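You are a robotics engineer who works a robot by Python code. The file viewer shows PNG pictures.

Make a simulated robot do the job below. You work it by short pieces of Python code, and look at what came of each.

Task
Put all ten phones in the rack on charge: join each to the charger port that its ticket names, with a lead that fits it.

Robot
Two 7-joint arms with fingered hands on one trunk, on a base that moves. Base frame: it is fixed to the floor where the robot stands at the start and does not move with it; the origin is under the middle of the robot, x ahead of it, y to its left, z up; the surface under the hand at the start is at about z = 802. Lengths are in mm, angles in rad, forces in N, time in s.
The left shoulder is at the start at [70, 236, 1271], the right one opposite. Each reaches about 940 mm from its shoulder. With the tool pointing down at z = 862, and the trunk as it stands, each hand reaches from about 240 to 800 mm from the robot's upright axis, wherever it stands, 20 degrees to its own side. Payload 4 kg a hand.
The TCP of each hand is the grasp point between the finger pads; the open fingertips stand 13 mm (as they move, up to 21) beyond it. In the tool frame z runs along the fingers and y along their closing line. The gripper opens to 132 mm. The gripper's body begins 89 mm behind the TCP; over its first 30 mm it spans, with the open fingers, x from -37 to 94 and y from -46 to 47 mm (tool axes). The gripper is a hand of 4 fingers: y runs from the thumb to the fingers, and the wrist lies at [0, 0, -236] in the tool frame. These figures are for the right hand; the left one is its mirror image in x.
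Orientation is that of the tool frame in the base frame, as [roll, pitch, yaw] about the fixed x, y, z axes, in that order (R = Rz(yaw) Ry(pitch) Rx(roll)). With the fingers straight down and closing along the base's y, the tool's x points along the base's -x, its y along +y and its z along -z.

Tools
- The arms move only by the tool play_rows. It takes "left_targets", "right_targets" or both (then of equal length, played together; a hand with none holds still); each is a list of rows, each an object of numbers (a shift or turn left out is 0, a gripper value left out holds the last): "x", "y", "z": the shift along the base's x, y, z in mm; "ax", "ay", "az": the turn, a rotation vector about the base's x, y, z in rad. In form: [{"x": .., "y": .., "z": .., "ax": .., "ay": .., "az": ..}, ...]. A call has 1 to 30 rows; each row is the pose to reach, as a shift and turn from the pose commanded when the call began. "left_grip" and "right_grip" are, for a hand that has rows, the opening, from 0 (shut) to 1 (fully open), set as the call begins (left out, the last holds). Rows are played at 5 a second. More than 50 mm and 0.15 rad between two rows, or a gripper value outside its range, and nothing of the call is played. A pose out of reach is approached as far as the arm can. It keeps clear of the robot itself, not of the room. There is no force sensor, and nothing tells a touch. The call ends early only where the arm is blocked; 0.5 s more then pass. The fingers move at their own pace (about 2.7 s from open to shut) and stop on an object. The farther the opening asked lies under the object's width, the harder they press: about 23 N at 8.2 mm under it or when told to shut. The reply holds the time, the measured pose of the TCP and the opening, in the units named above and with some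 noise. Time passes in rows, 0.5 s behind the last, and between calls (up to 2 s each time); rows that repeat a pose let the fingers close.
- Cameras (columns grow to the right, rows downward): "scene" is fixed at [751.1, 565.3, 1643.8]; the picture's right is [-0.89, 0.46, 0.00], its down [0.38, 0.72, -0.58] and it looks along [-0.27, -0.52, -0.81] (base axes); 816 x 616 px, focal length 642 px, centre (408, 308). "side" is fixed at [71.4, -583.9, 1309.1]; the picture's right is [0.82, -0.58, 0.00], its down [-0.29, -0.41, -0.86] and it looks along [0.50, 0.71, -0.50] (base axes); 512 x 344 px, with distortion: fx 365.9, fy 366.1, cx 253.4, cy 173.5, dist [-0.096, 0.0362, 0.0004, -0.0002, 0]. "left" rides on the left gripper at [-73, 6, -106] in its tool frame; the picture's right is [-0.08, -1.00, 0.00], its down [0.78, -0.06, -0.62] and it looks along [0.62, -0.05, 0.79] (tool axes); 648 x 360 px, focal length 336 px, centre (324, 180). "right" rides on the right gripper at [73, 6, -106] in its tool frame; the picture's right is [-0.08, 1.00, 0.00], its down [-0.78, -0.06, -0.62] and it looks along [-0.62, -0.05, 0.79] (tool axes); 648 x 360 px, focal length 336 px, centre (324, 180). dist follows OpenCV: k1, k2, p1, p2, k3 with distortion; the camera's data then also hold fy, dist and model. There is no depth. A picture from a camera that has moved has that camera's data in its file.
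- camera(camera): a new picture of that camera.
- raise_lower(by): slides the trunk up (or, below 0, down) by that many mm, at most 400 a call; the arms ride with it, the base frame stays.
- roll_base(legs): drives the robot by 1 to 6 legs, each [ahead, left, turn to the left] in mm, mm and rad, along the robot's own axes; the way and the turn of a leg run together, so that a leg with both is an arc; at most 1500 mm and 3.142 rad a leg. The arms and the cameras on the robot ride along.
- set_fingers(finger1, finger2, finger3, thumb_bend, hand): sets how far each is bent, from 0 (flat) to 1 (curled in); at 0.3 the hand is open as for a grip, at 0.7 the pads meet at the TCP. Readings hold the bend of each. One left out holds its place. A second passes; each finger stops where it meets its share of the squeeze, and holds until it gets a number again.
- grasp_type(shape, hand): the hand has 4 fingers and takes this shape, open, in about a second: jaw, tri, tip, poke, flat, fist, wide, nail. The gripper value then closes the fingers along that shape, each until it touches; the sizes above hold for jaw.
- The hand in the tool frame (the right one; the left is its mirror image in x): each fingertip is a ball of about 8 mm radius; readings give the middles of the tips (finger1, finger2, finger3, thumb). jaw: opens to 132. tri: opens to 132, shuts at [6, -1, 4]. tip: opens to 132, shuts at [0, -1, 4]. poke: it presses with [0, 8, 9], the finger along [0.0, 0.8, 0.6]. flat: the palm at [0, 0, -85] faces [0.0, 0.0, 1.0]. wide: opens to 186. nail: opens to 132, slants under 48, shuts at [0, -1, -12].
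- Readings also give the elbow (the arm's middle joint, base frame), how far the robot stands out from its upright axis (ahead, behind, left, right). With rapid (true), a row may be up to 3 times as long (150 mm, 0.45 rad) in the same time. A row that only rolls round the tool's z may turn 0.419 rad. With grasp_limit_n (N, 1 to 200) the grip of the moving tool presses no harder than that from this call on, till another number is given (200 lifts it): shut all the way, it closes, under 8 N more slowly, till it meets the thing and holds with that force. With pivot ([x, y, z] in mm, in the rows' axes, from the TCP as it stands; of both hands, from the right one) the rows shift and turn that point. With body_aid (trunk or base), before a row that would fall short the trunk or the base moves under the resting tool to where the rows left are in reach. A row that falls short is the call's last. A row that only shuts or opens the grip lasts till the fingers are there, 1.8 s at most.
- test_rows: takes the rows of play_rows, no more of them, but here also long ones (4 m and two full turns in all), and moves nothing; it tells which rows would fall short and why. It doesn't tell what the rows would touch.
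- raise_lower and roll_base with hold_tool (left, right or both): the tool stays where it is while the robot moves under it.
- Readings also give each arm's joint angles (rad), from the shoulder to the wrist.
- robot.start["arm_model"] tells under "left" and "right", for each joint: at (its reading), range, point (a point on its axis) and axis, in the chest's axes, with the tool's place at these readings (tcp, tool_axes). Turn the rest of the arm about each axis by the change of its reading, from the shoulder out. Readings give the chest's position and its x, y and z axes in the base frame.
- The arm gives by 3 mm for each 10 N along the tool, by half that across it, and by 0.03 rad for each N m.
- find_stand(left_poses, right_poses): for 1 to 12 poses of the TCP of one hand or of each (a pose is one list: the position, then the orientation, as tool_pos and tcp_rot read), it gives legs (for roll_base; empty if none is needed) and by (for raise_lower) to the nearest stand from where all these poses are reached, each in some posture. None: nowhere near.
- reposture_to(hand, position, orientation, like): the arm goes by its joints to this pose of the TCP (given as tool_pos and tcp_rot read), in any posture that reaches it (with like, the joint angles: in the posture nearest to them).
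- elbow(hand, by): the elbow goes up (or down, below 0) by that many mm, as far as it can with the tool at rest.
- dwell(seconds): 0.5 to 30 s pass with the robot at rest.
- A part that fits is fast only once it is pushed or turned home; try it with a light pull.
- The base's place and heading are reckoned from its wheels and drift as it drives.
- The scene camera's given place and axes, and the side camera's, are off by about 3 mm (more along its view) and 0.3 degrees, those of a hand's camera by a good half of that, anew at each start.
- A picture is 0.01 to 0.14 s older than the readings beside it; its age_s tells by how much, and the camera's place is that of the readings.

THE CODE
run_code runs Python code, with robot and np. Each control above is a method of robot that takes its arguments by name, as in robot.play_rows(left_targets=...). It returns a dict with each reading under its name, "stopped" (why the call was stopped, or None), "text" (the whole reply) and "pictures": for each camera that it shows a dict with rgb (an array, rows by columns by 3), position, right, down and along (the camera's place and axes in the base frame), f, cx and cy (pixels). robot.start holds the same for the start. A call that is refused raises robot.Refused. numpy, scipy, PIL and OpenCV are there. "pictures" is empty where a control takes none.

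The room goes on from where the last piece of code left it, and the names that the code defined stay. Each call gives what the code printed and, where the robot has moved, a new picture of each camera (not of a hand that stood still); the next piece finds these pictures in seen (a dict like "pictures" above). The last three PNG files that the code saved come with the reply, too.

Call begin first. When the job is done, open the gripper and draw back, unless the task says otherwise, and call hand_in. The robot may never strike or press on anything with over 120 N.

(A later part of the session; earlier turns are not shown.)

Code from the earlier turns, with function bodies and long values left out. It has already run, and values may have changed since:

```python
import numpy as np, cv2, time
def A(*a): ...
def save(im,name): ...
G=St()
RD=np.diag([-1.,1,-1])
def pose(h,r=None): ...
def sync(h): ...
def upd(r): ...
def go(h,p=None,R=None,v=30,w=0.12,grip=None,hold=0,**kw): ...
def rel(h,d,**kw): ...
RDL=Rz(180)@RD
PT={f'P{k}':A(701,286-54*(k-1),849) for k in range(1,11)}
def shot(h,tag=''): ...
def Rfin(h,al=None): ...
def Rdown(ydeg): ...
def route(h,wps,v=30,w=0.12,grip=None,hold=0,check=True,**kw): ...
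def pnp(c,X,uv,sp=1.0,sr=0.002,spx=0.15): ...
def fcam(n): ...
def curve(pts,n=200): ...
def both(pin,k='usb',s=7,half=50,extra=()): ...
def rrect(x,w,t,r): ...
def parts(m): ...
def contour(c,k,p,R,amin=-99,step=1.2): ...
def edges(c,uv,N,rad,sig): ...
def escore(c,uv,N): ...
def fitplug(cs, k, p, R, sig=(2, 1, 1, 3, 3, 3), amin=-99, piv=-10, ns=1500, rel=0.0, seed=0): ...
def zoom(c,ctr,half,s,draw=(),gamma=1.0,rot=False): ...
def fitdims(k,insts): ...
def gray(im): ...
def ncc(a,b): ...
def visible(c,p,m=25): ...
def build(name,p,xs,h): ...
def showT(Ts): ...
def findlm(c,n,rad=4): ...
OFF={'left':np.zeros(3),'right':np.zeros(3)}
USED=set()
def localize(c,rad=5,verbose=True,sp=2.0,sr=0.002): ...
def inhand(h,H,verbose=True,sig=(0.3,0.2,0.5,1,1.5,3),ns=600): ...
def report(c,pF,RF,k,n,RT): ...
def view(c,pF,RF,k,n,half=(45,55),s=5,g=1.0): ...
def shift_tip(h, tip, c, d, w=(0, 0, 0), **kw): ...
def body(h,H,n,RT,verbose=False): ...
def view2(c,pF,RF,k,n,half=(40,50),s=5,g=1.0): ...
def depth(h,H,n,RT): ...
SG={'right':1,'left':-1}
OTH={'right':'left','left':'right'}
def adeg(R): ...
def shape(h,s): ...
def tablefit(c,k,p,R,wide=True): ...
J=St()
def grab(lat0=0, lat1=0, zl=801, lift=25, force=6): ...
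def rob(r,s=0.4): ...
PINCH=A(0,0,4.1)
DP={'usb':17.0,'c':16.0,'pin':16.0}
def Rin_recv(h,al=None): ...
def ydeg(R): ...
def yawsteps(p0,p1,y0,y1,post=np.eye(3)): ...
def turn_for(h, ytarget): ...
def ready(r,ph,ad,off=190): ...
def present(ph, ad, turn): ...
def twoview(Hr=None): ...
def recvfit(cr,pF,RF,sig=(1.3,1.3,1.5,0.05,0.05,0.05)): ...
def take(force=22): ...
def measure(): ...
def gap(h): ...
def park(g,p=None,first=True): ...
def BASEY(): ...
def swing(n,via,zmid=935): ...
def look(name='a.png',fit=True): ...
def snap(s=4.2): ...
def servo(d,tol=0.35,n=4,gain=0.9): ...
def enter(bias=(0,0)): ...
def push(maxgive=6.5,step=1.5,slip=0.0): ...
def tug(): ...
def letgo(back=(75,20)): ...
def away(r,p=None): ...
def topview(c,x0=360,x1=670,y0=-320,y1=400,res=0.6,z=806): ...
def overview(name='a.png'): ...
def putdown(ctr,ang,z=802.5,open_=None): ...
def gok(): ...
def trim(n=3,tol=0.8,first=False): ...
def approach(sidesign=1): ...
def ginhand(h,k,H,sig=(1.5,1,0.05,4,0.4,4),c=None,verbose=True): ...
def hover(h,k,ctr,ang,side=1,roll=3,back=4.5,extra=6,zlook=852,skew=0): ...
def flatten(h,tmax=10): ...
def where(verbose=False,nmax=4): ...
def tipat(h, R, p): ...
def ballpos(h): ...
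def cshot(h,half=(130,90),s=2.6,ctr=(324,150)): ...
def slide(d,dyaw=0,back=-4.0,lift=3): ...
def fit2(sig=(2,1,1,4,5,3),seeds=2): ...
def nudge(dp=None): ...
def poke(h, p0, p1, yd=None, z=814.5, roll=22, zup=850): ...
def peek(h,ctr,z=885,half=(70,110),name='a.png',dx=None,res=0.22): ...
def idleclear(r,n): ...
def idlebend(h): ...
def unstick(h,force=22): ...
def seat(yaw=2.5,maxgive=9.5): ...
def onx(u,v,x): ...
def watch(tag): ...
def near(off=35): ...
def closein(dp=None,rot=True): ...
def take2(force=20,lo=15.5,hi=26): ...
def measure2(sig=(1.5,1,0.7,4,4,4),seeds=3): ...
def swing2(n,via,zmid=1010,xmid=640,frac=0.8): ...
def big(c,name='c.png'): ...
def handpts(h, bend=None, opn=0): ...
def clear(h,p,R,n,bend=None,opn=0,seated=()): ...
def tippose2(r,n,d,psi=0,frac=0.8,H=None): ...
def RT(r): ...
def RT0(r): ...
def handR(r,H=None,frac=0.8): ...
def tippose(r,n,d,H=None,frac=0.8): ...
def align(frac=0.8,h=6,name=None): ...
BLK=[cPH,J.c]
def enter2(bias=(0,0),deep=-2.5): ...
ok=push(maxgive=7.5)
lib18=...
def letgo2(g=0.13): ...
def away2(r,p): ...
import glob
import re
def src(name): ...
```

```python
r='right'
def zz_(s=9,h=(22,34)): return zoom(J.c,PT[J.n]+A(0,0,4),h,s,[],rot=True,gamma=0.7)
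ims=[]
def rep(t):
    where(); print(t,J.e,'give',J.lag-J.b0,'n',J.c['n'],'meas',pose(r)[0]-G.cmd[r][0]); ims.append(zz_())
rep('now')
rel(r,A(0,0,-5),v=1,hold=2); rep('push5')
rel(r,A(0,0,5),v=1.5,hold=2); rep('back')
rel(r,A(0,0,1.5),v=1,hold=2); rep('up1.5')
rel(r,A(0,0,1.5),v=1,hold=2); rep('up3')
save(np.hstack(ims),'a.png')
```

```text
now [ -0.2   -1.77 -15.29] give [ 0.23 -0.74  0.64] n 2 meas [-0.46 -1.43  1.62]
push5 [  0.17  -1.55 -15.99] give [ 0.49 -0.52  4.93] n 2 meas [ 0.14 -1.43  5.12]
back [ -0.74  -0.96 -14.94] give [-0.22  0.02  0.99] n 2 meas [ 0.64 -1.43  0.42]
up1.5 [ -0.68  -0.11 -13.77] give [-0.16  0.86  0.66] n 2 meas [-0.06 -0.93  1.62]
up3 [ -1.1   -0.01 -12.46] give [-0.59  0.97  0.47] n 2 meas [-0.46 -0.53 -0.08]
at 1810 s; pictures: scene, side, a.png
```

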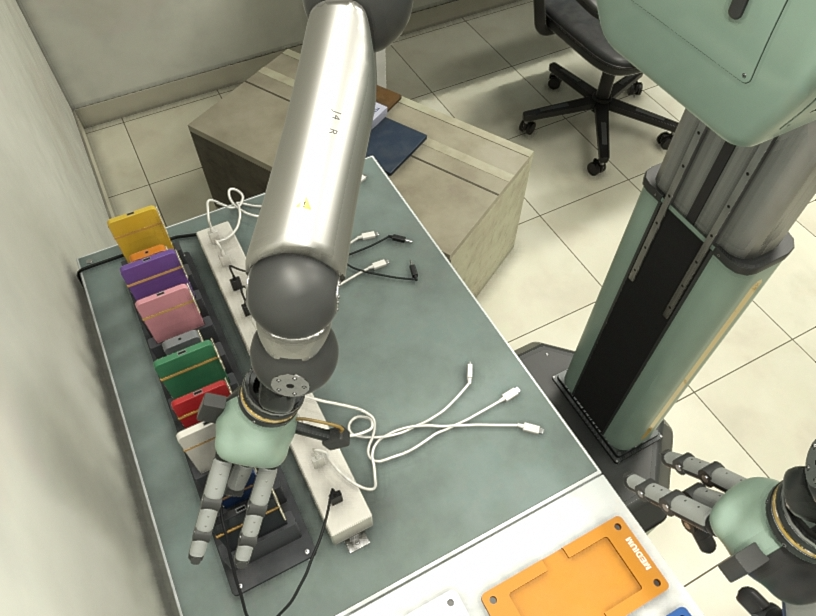

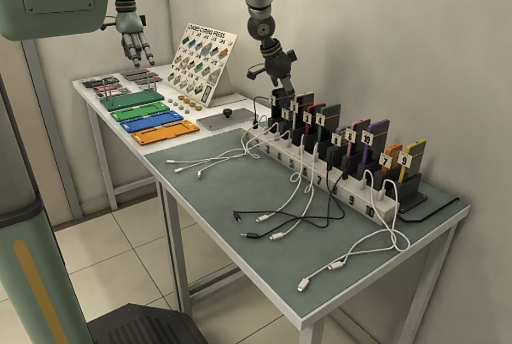

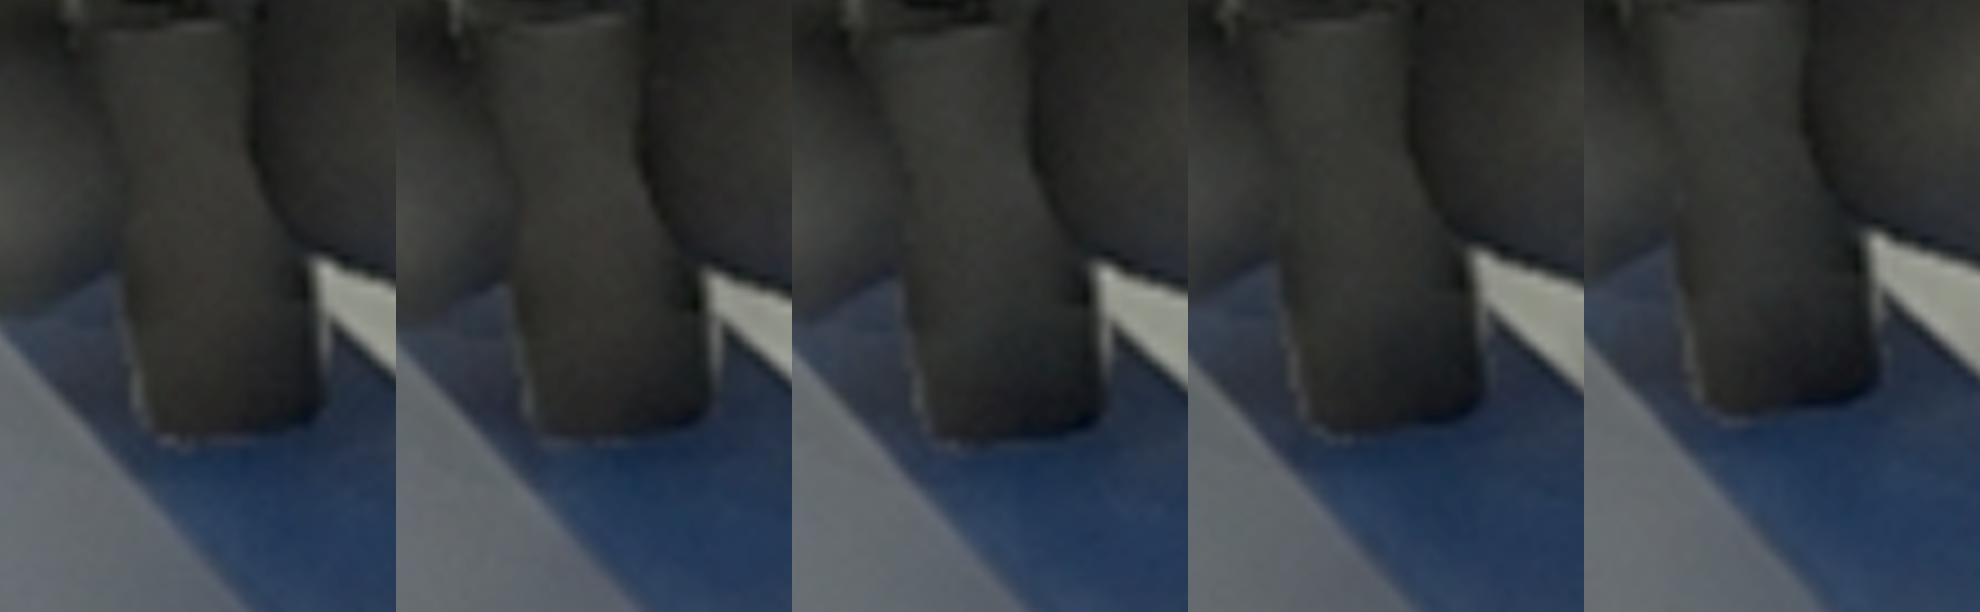

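```python
rel(r,A(0,0,-4),v=1,hold=2); rep('down'); rel(r,A(0,0,1),v=1,hold=2); rep('rest')
letgo2(); away2('right',(480,-40,1040)); overview()
```

```text
down [ -0.37  -1.15 -15.12] give [-0.01 -0.15  1.8 ] n 2 meas [-0.66 -0.83  0.72]
rest [ -0.26  -1.51 -15.29] give [ 0.13 -0.48  0.63] n 2 meas [-0.86 -0.73 -0.08]
at 1822 s; pictures: scene, right, side, c.png, a.png
```

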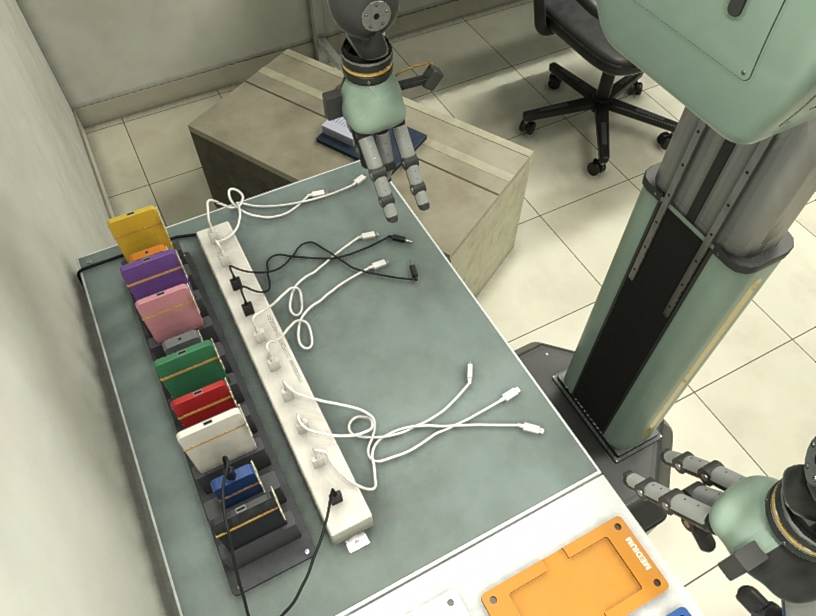

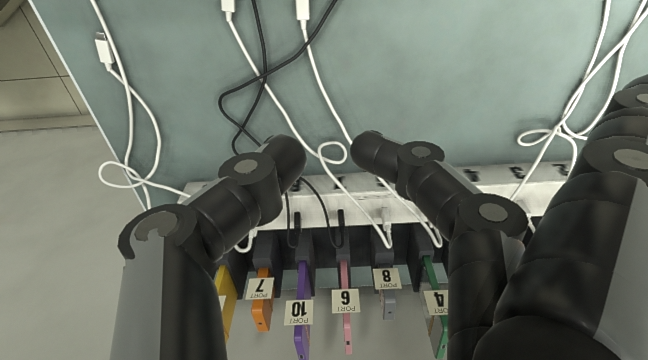

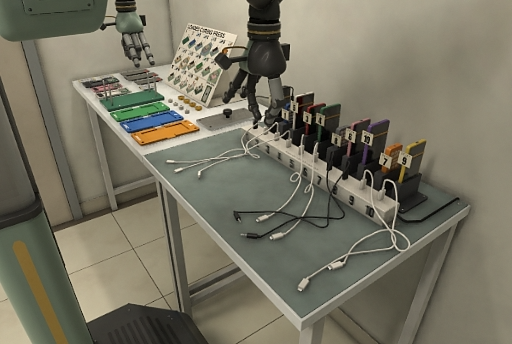

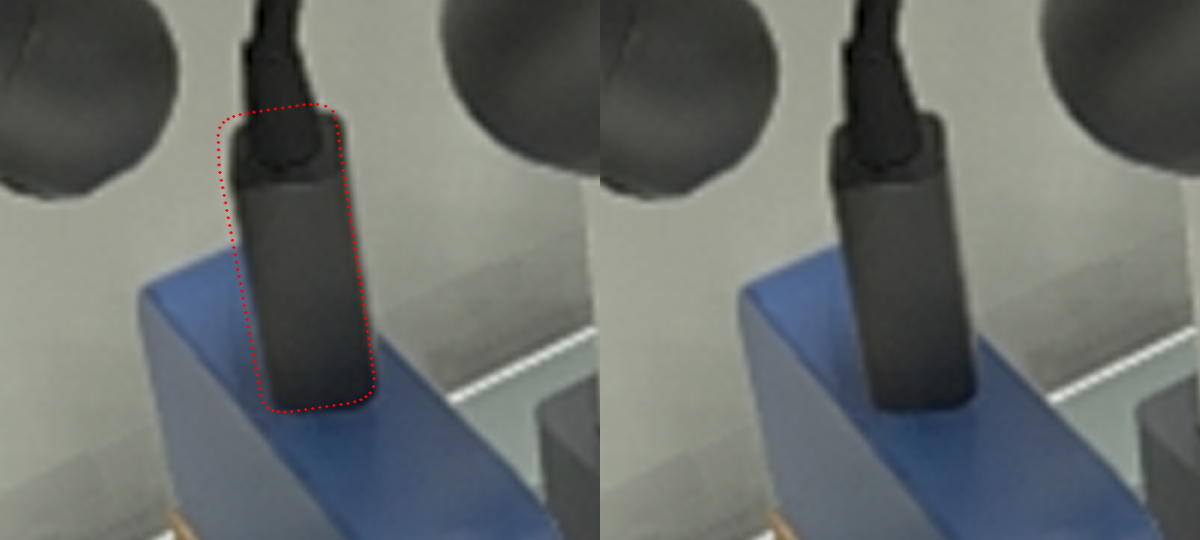

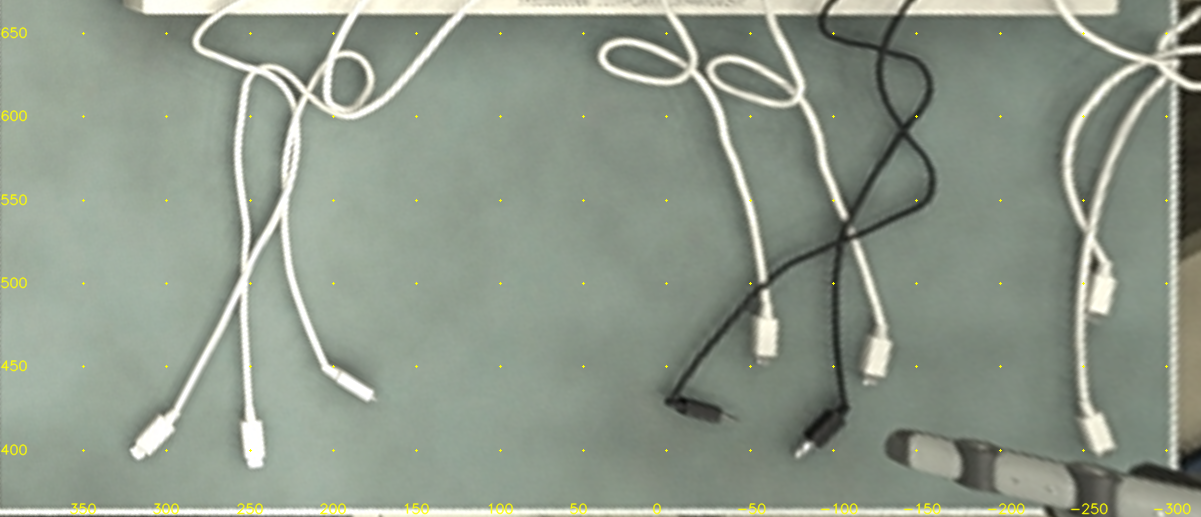

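```python
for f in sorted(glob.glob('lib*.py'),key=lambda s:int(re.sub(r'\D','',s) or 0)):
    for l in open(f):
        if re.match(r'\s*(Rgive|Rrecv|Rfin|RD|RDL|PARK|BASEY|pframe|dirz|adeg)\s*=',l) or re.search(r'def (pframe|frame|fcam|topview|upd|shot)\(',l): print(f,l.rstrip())
print(G.last.keys())
print(G.last['text'] if 'text' in G.last else '')
print(PT)
```

```text
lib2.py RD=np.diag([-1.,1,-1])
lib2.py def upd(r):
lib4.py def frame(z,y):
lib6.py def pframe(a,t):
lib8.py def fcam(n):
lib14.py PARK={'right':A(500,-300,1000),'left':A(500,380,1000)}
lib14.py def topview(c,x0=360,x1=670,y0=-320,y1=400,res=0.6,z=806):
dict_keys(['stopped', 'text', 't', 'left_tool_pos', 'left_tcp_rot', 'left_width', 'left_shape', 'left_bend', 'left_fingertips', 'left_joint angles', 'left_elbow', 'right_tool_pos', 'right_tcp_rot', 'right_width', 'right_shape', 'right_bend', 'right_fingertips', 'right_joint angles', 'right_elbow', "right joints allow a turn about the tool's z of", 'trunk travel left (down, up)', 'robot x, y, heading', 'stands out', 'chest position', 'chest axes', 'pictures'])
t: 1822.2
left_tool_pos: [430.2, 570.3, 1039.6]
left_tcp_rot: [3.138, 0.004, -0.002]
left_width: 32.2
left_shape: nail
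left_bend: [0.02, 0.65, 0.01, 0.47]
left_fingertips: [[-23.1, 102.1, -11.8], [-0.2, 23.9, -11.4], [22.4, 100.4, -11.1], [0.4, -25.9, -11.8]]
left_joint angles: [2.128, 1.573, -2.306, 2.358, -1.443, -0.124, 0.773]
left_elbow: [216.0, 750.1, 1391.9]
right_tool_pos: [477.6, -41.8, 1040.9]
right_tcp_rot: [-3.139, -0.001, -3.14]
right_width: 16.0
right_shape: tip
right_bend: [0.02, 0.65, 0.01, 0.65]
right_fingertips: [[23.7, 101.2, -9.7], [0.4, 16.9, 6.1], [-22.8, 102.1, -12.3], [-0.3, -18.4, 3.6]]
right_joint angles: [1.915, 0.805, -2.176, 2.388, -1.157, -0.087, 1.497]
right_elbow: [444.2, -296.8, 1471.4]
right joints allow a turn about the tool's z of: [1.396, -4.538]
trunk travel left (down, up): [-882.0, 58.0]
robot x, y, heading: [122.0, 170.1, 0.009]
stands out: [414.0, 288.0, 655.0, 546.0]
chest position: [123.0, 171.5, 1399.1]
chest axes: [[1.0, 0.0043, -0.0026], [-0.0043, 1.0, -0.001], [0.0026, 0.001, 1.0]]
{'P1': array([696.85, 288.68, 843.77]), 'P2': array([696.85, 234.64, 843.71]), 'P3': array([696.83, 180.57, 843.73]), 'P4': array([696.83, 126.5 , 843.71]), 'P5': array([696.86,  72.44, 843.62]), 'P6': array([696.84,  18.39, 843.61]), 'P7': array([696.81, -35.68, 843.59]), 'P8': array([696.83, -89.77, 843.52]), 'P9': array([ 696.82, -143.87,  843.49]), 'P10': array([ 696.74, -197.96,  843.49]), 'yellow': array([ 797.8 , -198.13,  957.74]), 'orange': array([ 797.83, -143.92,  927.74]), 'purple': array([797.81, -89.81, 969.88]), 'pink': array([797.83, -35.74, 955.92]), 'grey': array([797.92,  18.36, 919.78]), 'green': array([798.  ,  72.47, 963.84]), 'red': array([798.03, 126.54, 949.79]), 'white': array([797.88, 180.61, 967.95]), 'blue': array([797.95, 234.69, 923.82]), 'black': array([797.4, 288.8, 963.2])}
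at 1822 s; pictures: none, as the robot has not moved
```

```python
upd(robot.roll_base(legs=[[0,-168,-0.009]])); print(G.last['robot x, y, heading'],G.last['stopped'])
sync('left'); sync('right')
route('right',[(A(560,-130,1000),RD)],v=30,hold=2)
route('left',[(A(560,200,1040),RDL)],v=30,hold=2)
for h in ('left','right'):
    c=localize(shot(h),rad=7); print(h,c['n'],c['loc'][0]-c['tool'][0])
```

```text
[122.1, 9.0, -0.009] None
loc green:0.1 red:0.2 white:0.0 D4:0.1 D5:0.2 D7:0.1 Tblack:0.1 Tblue:0.3 Twhite:0.1 Tred:0.1 Tgreen:0.1 d [ 0.49  3.67 -0.28] [-0.17  0.04  0.14]
left 11 [ 0.49  3.67 -0.28]
loc yellow:0.0 orange:0.1 pink:0.1 D5:0.1 Tpurple:0.1 Torange:0.0 Tyellow:0.0 d [ 0.03  3.27 -0.8 ] [-0.02  0.02  0.11]
right 7 [ 0.03  3.27 -0.8 ]
at 1828 s; pictures: scene, right, left, side
```

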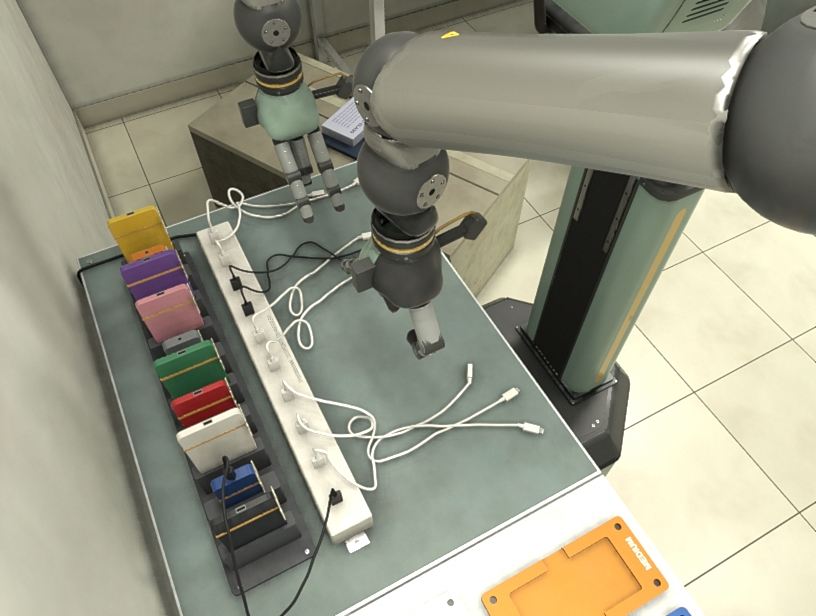

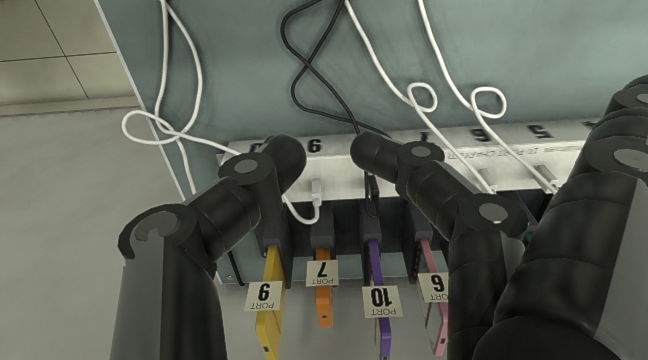

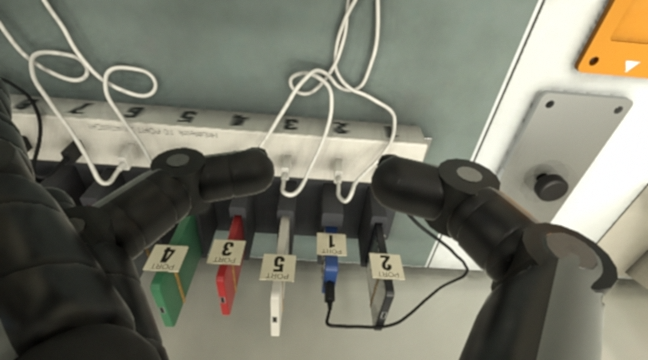

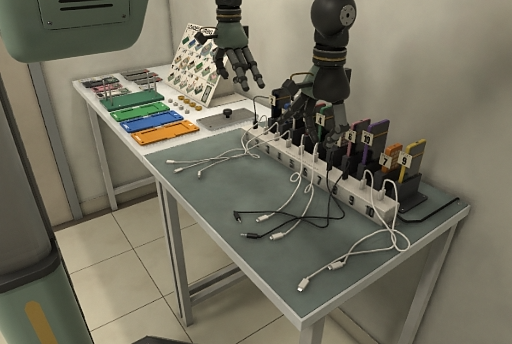

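```python
OFF['left']=A(0.5,3.4,0); OFF['right']=A(0.3,3.2,-0.2)
route('left',[(A(500,380,1020),RDL)],v=30)
shape('right','nail')
c=peek('right',(450,-60),z=900,half=(80,110),name='c.png')
```

```text
at 1834 s; pictures: scene, right, left, side, c.png
```

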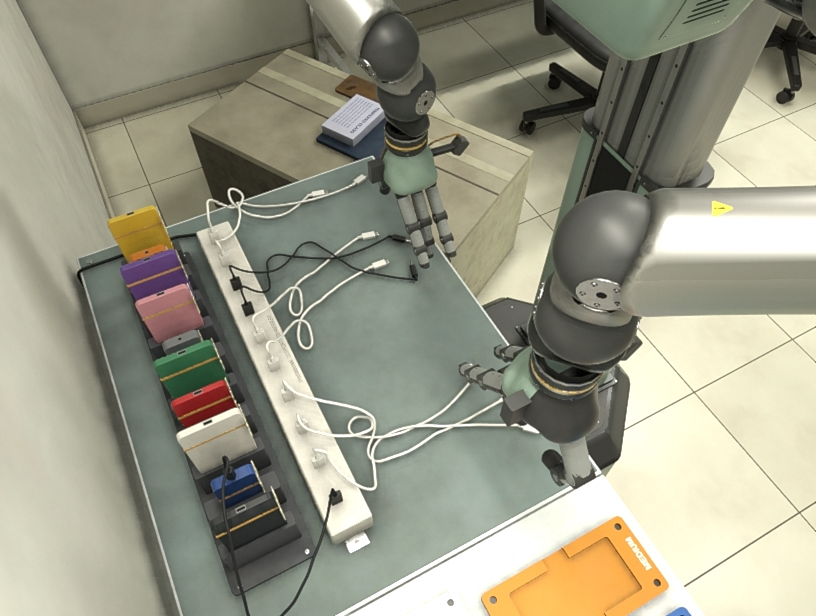

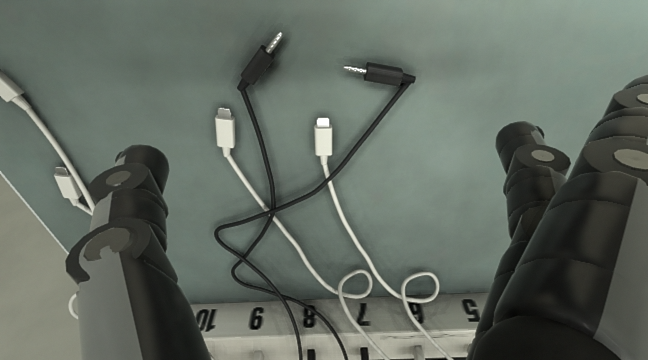

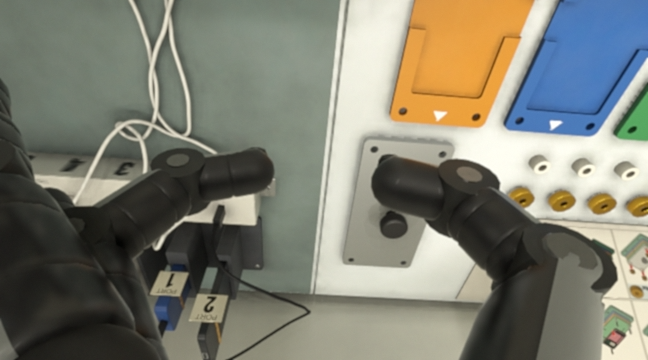

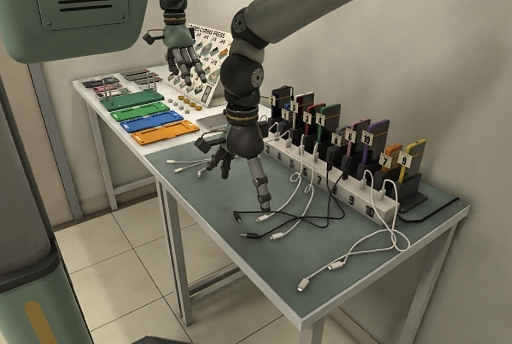

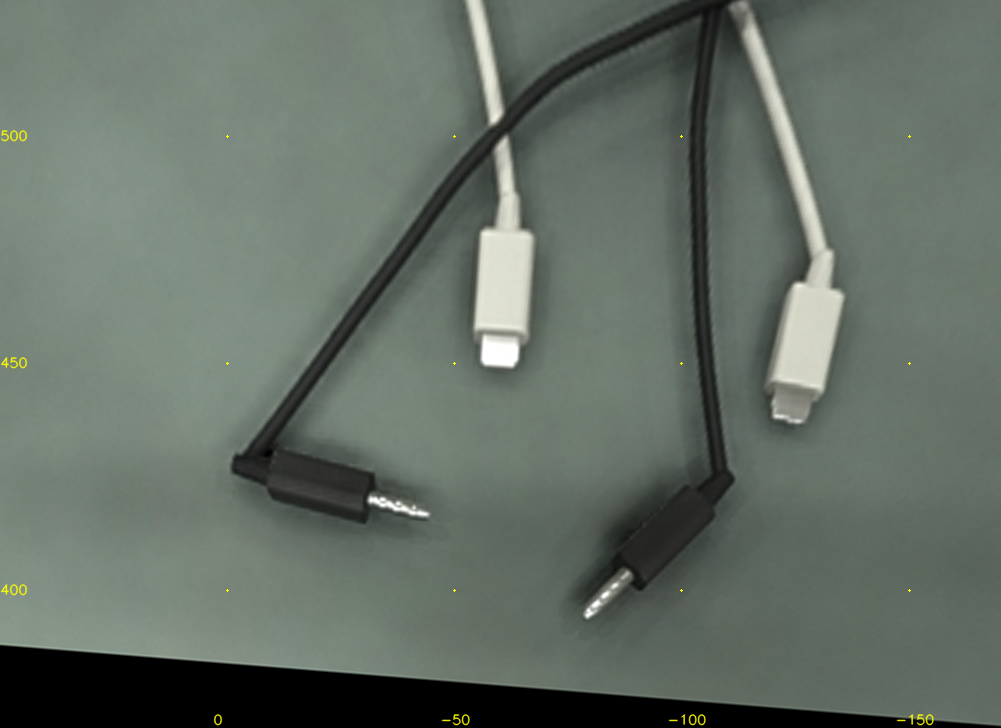

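```python
try: hover('right','pin',(423,-20.5),257,side=1,roll=3,back=5.2,extra=6)
except RuntimeError as e: print(e)
```

```text
look [420.19 -31.66 805.  ] 255.2283947583653 4.16
hover [420.31 -31.23 805.02] 255.28506332713326 4.87 [-0.45 -0.    0.    0.26 -0.13  0.06]
at 1840 s; pictures: scene, right, side, a.png
```

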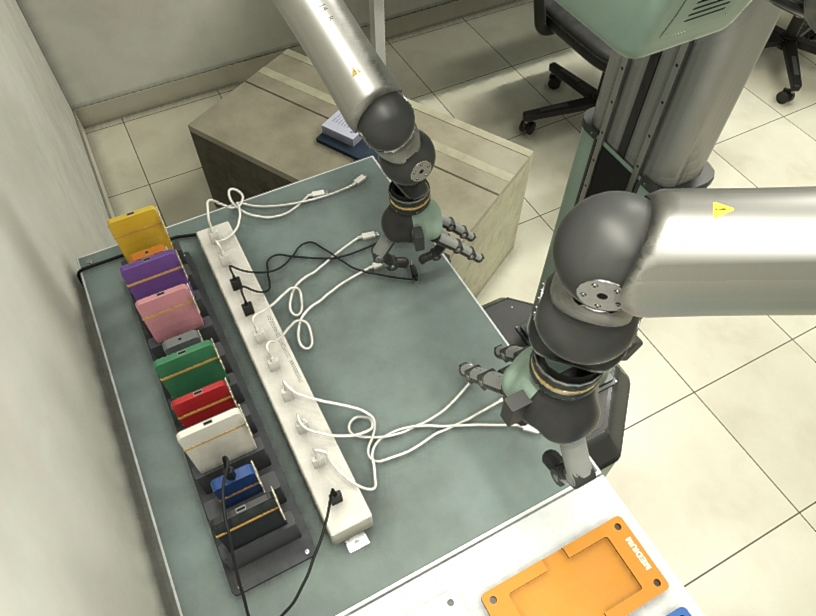

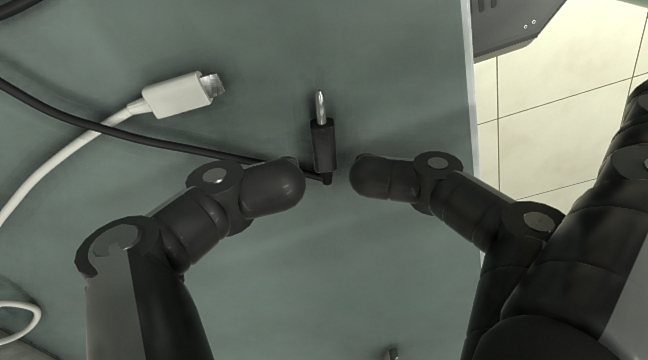

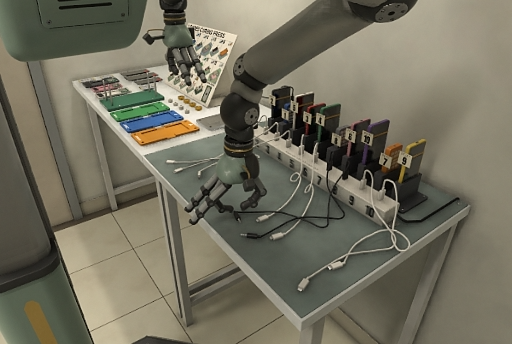

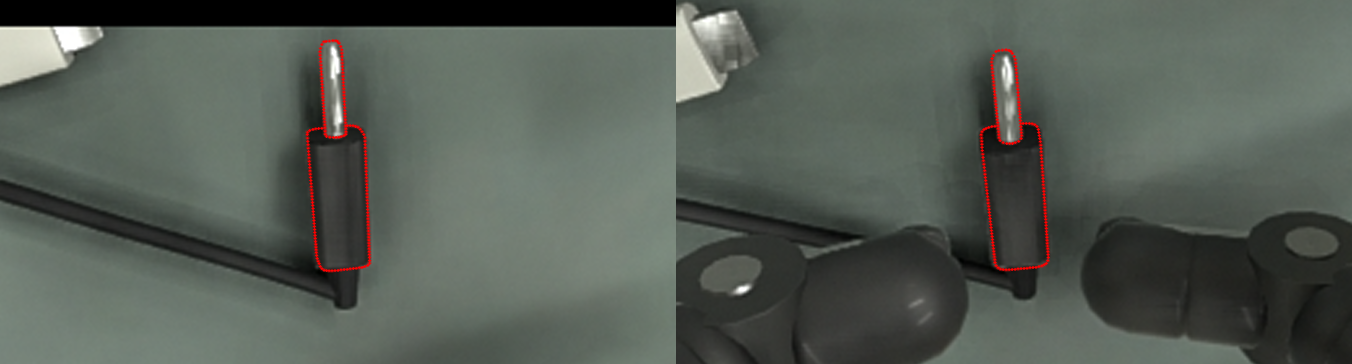

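```python
grab(); print(gok(), G.last['right_bend'])
```

```text
landed z 799.7
closed 6.9 z 800.6
in giver [ 5.25 -1.7  -2.52] rot [-0.34  0.21  1.78] 4.02 w 6.2
False [0.27, 0.74, 0.26, 0.89]
at 1847 s; pictures: scene, right, side, b.png
```

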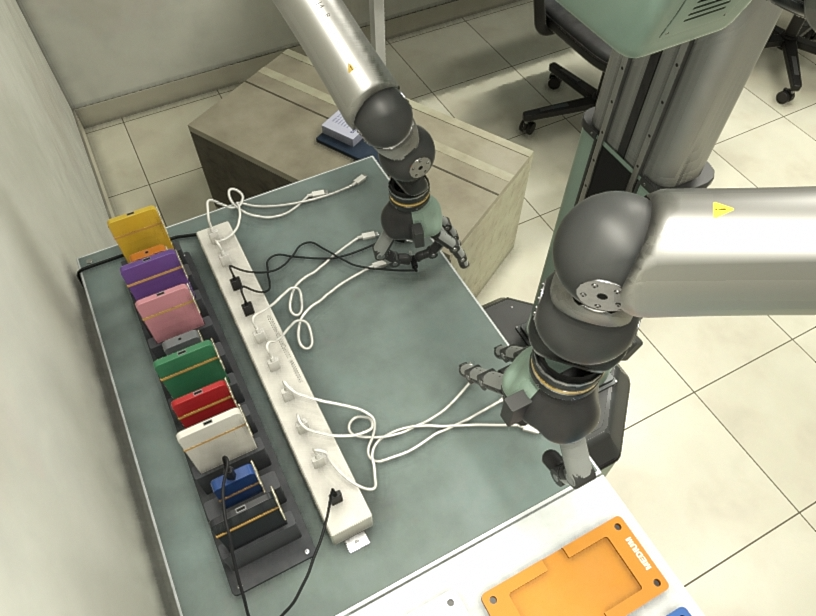

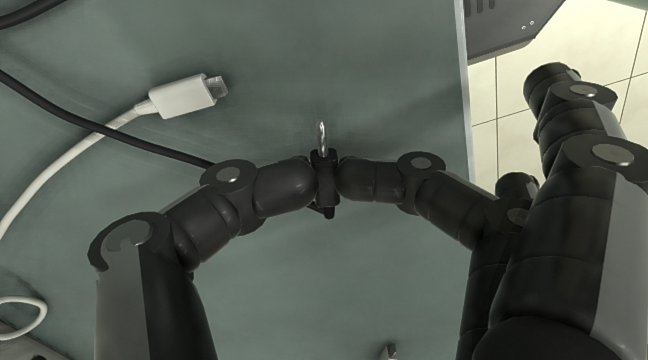

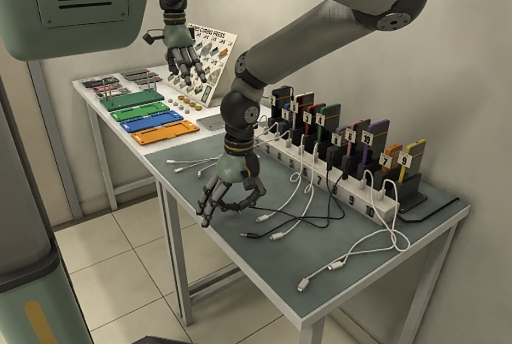

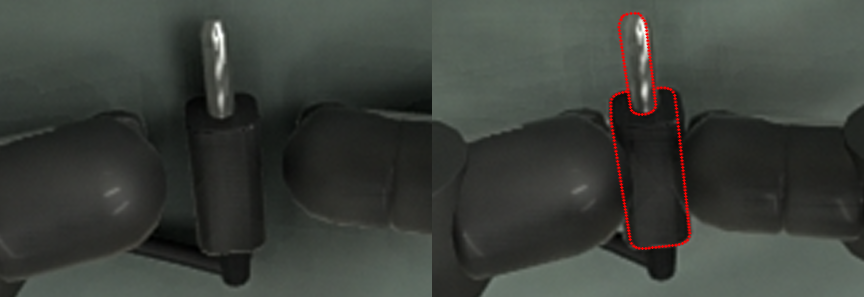

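```python
ph=(505,-50,945)
ready('left',ph,-55)
present(ph,-55,+1)
c,pF,RF,J.Hg=ginhand('right','pin',J.Hg)
cr=shot('left')
save(np.hstack([zoom(c,(324,170),(60,60),4,[('plug','pin',pF,RF)],gamma=0.75),zoom(cr,pF,(60,60),4,[('plug','pin',pF,RF)],gamma=0.75)]),'a.png')
```

```text
in giver [ 7.74 -0.93 -2.5 ] rot [ 0.   -0.35 -2.11] 4.29 w 6.2
at 1860 s; pictures: scene, right, left, side, a.png
```

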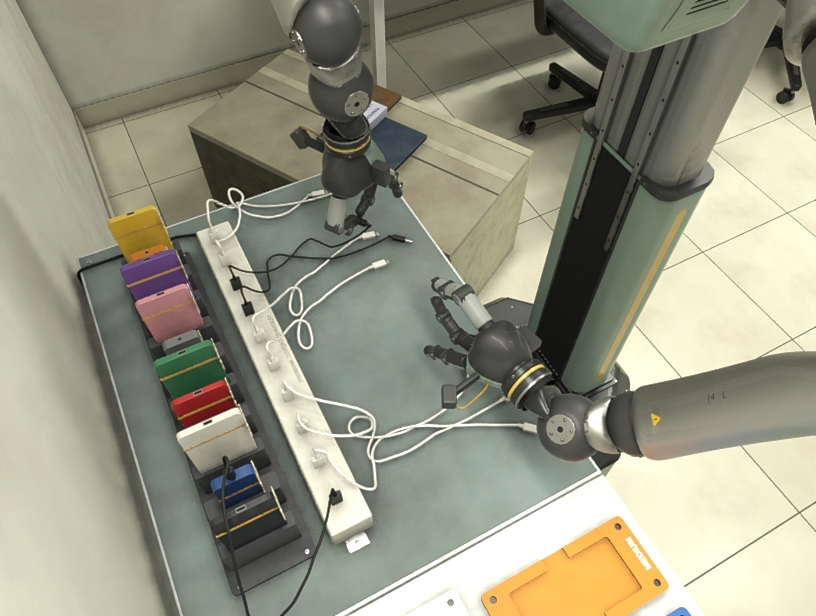

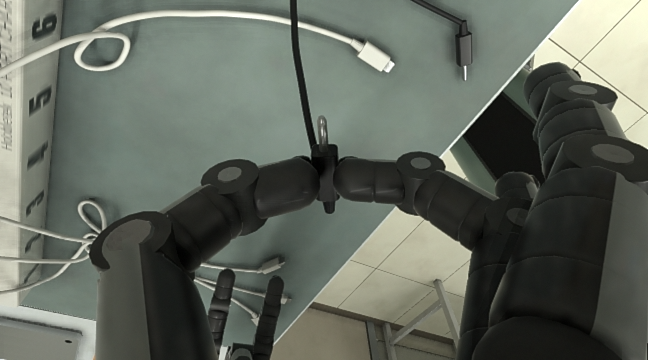

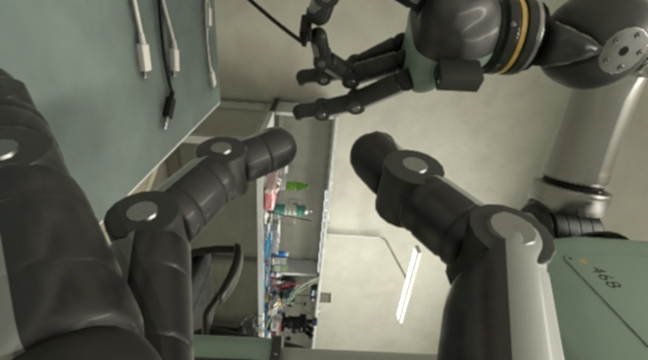

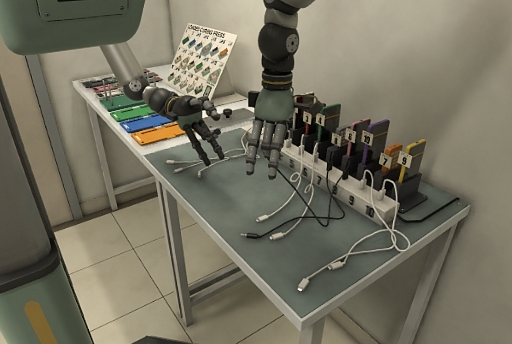

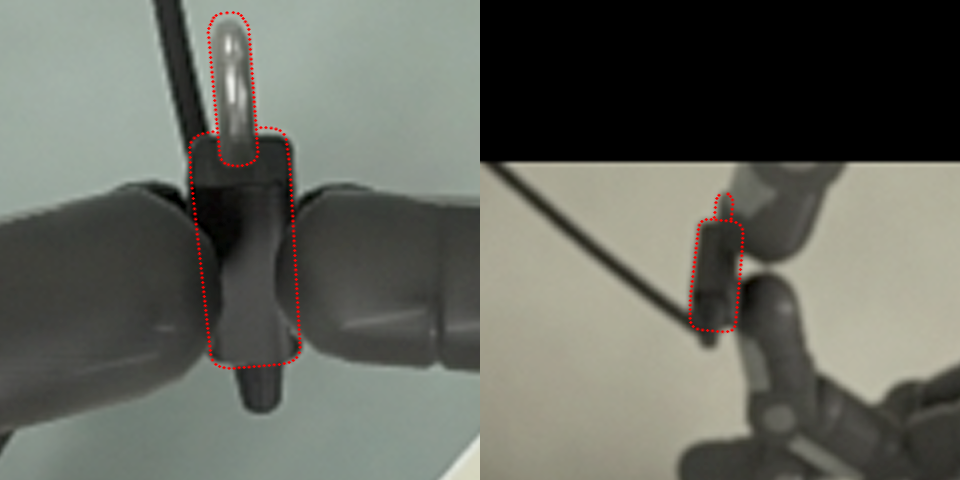

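```python
def gview(name='a.png',fit=True):
    g=J.h; r=OTH[g]; k=J.k
    c,pF,RF,H=ginhand(g,k,J.Hg)
    if fit: J.Hg=H
    cr=shot(r)
    save(np.hstack([zoom(c,(324,170),(100,100),2.6,[('plug',k,pF,RF)],gamma=0.75),zoom(cr,pF,(70,70),520/140,[('plug',k,pF,RF)],gamma=0.75)[:520]]),name)
rel('right',A(-5,-90,0),v=10,hold=1); J.ph=G.cmd['right'][0].copy()
rel('left',A(-5,-110,-10),v=25,hold=1)
gview()
```

```text
in giver [ 7.68 -0.92 -2.52] rot [-0.79 -0.36 -0.03] 4.29 w 6.2
at 1864 s; pictures: scene, right, left, side, a.png
```

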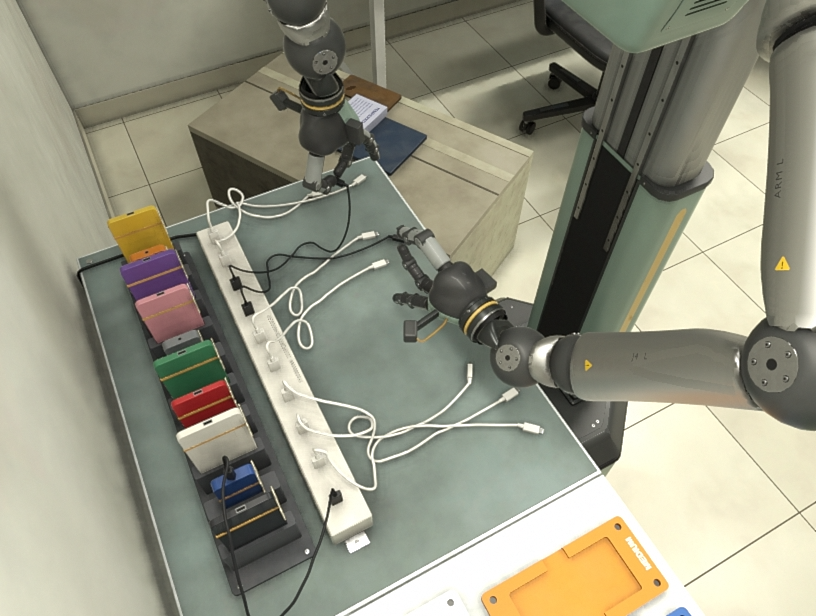

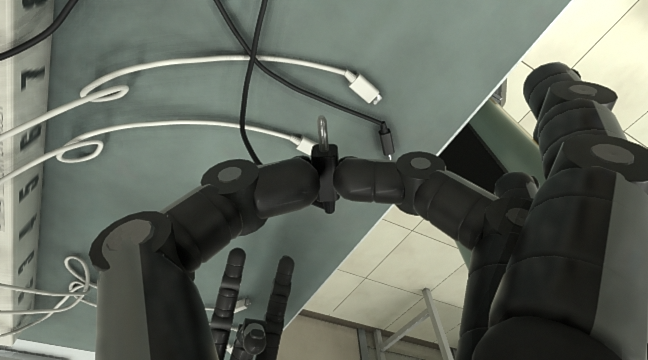

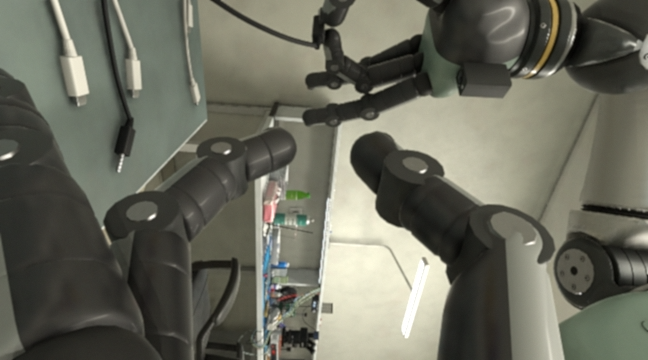

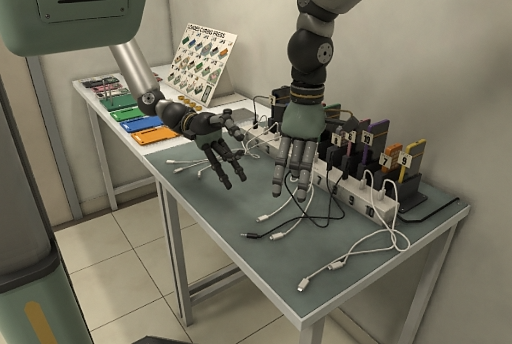

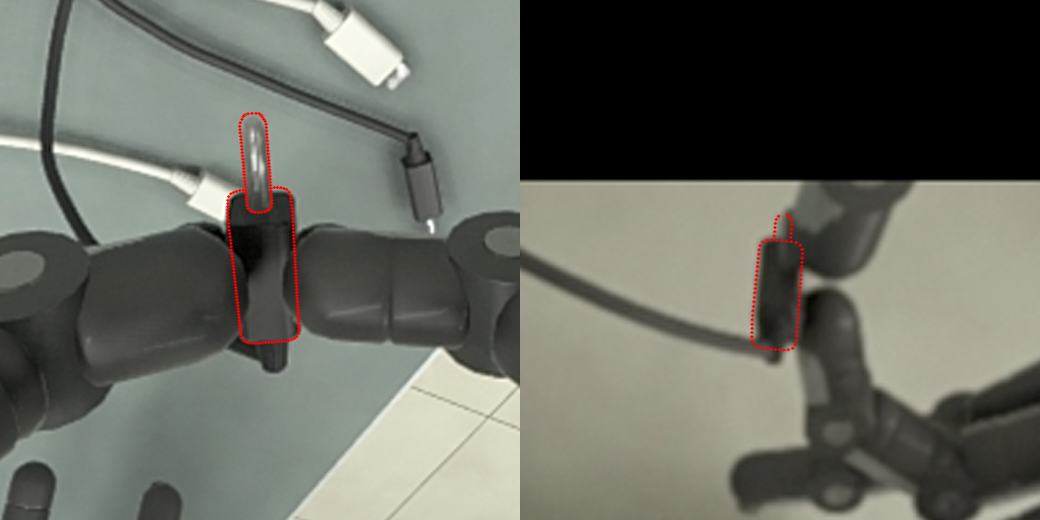

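```python
near(); fit2()
```

```text
fit2 [-0.26 -0.03  0.35 -4.99  0.41  0.7  -0.66 -0.52  0.11] 3.91 giver [ 7.42 -0.94 -2.84] pinch in plug [-34.17   1.64  -3.12] rot [-5.01  0.26  0.61]
at 1869 s; pictures: scene, left, side, a.png
```

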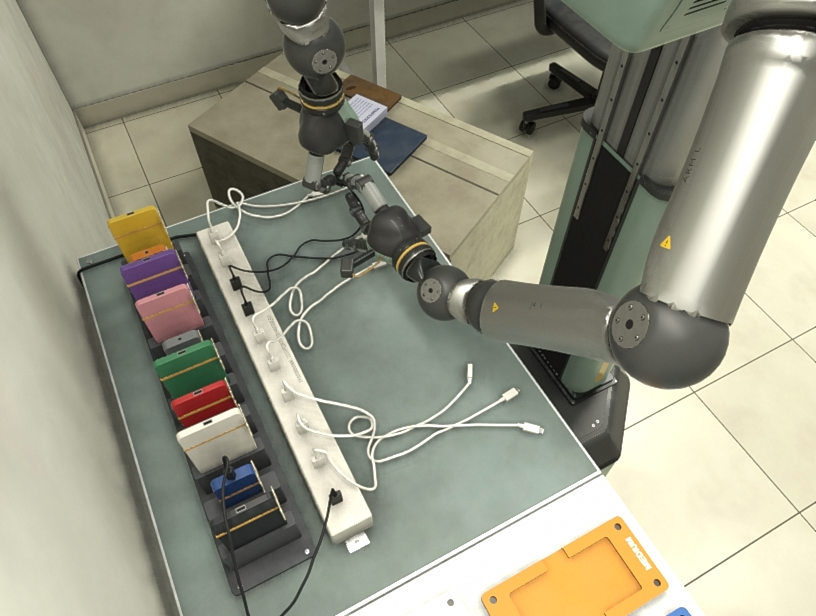

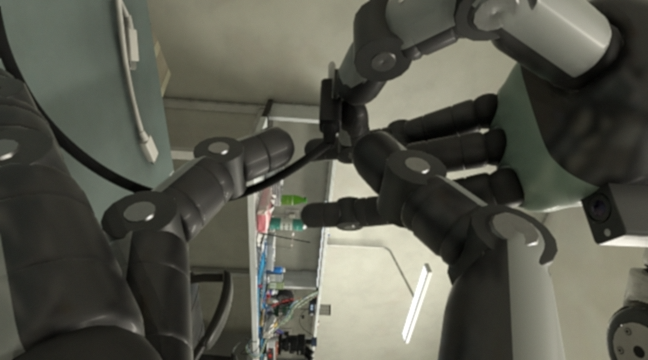

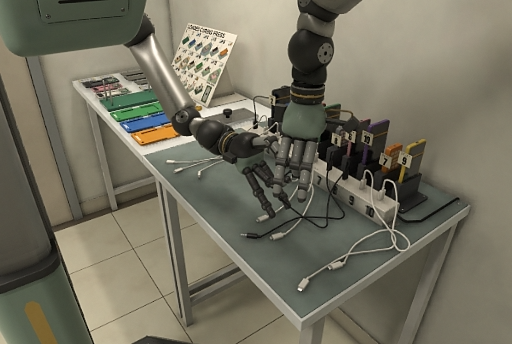

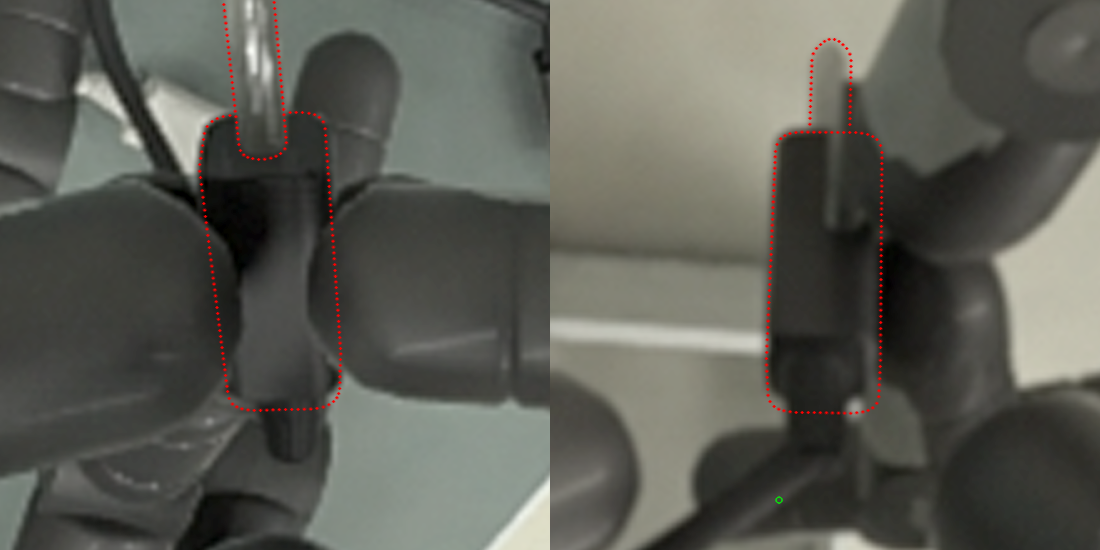

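```python
open('lib19.py','w').write('''
def near2(lat=5,back=16):
    g=J.h; r=OTH[g]; k=J.k; p,R=pose(g); pF=p+R@J.Hg['p']; RF=R@J.Hg['R']
    a=RF[:,0]; Rr=RF@Rin_recv(r).T; tgt=pF-DP[k]*a-Rr@PINCH; cs=Rr[:,0]*SG[r]; z=Rr[:,2]
    route(r,[(tgt-30*a-35*z-lat*cs,Rr)],v=20,grip=0.17); route(r,[(tgt-30*a-lat*cs,Rr),(tgt-back*a-lat*cs*0.6,Rr)],v=7,hold=2,check=False)
def gview(name='a.png',fit=True):
    g=J.h; r=OTH[g]; k=J.k
    c,pF,RF,H=ginhand(g,k,J.Hg)
    if fit: J.Hg=H
    cr=shot(r)
    save(np.hstack([zoom(c,(324,170),(100,100),2.6,[('plug',k,pF,RF)],gamma=0.75),zoom(cr,pF,(65,65),4,[('plug',k,pF,RF)],gamma=0.75)]),name)
''')
exec(open('lib19.py').read())
Rl=G.cmd['left'][1]
rel('left',-Rl[:,2]*12+Rl[:,0]*SG['left']*10,v=6); rel('left',-Rl[:,2]*55,v=12)
rel('left',A(-45,-5,0),v=15); rel('right',A(-45,-5,0),v=10,hold=1); gview('b.png')
near2(); fit2()
```

```text
in giver [ 8.24 -0.53 -2.87] rot [-1.54 -0.11 -0.46] 3.9 w 3.2
fit2 [-1.14  0.91 -1.93 -1.74  0.   -0.67 -0.84 -1.16  1.19] 3.47 giver [ 7.11 -1.23 -0.87] pinch in plug [-36.97  -0.38  -0.29] rot [-2.05 -0.21 -0.55]
at 1878 s; pictures: scene, right, left, side, b.png, a.png
```

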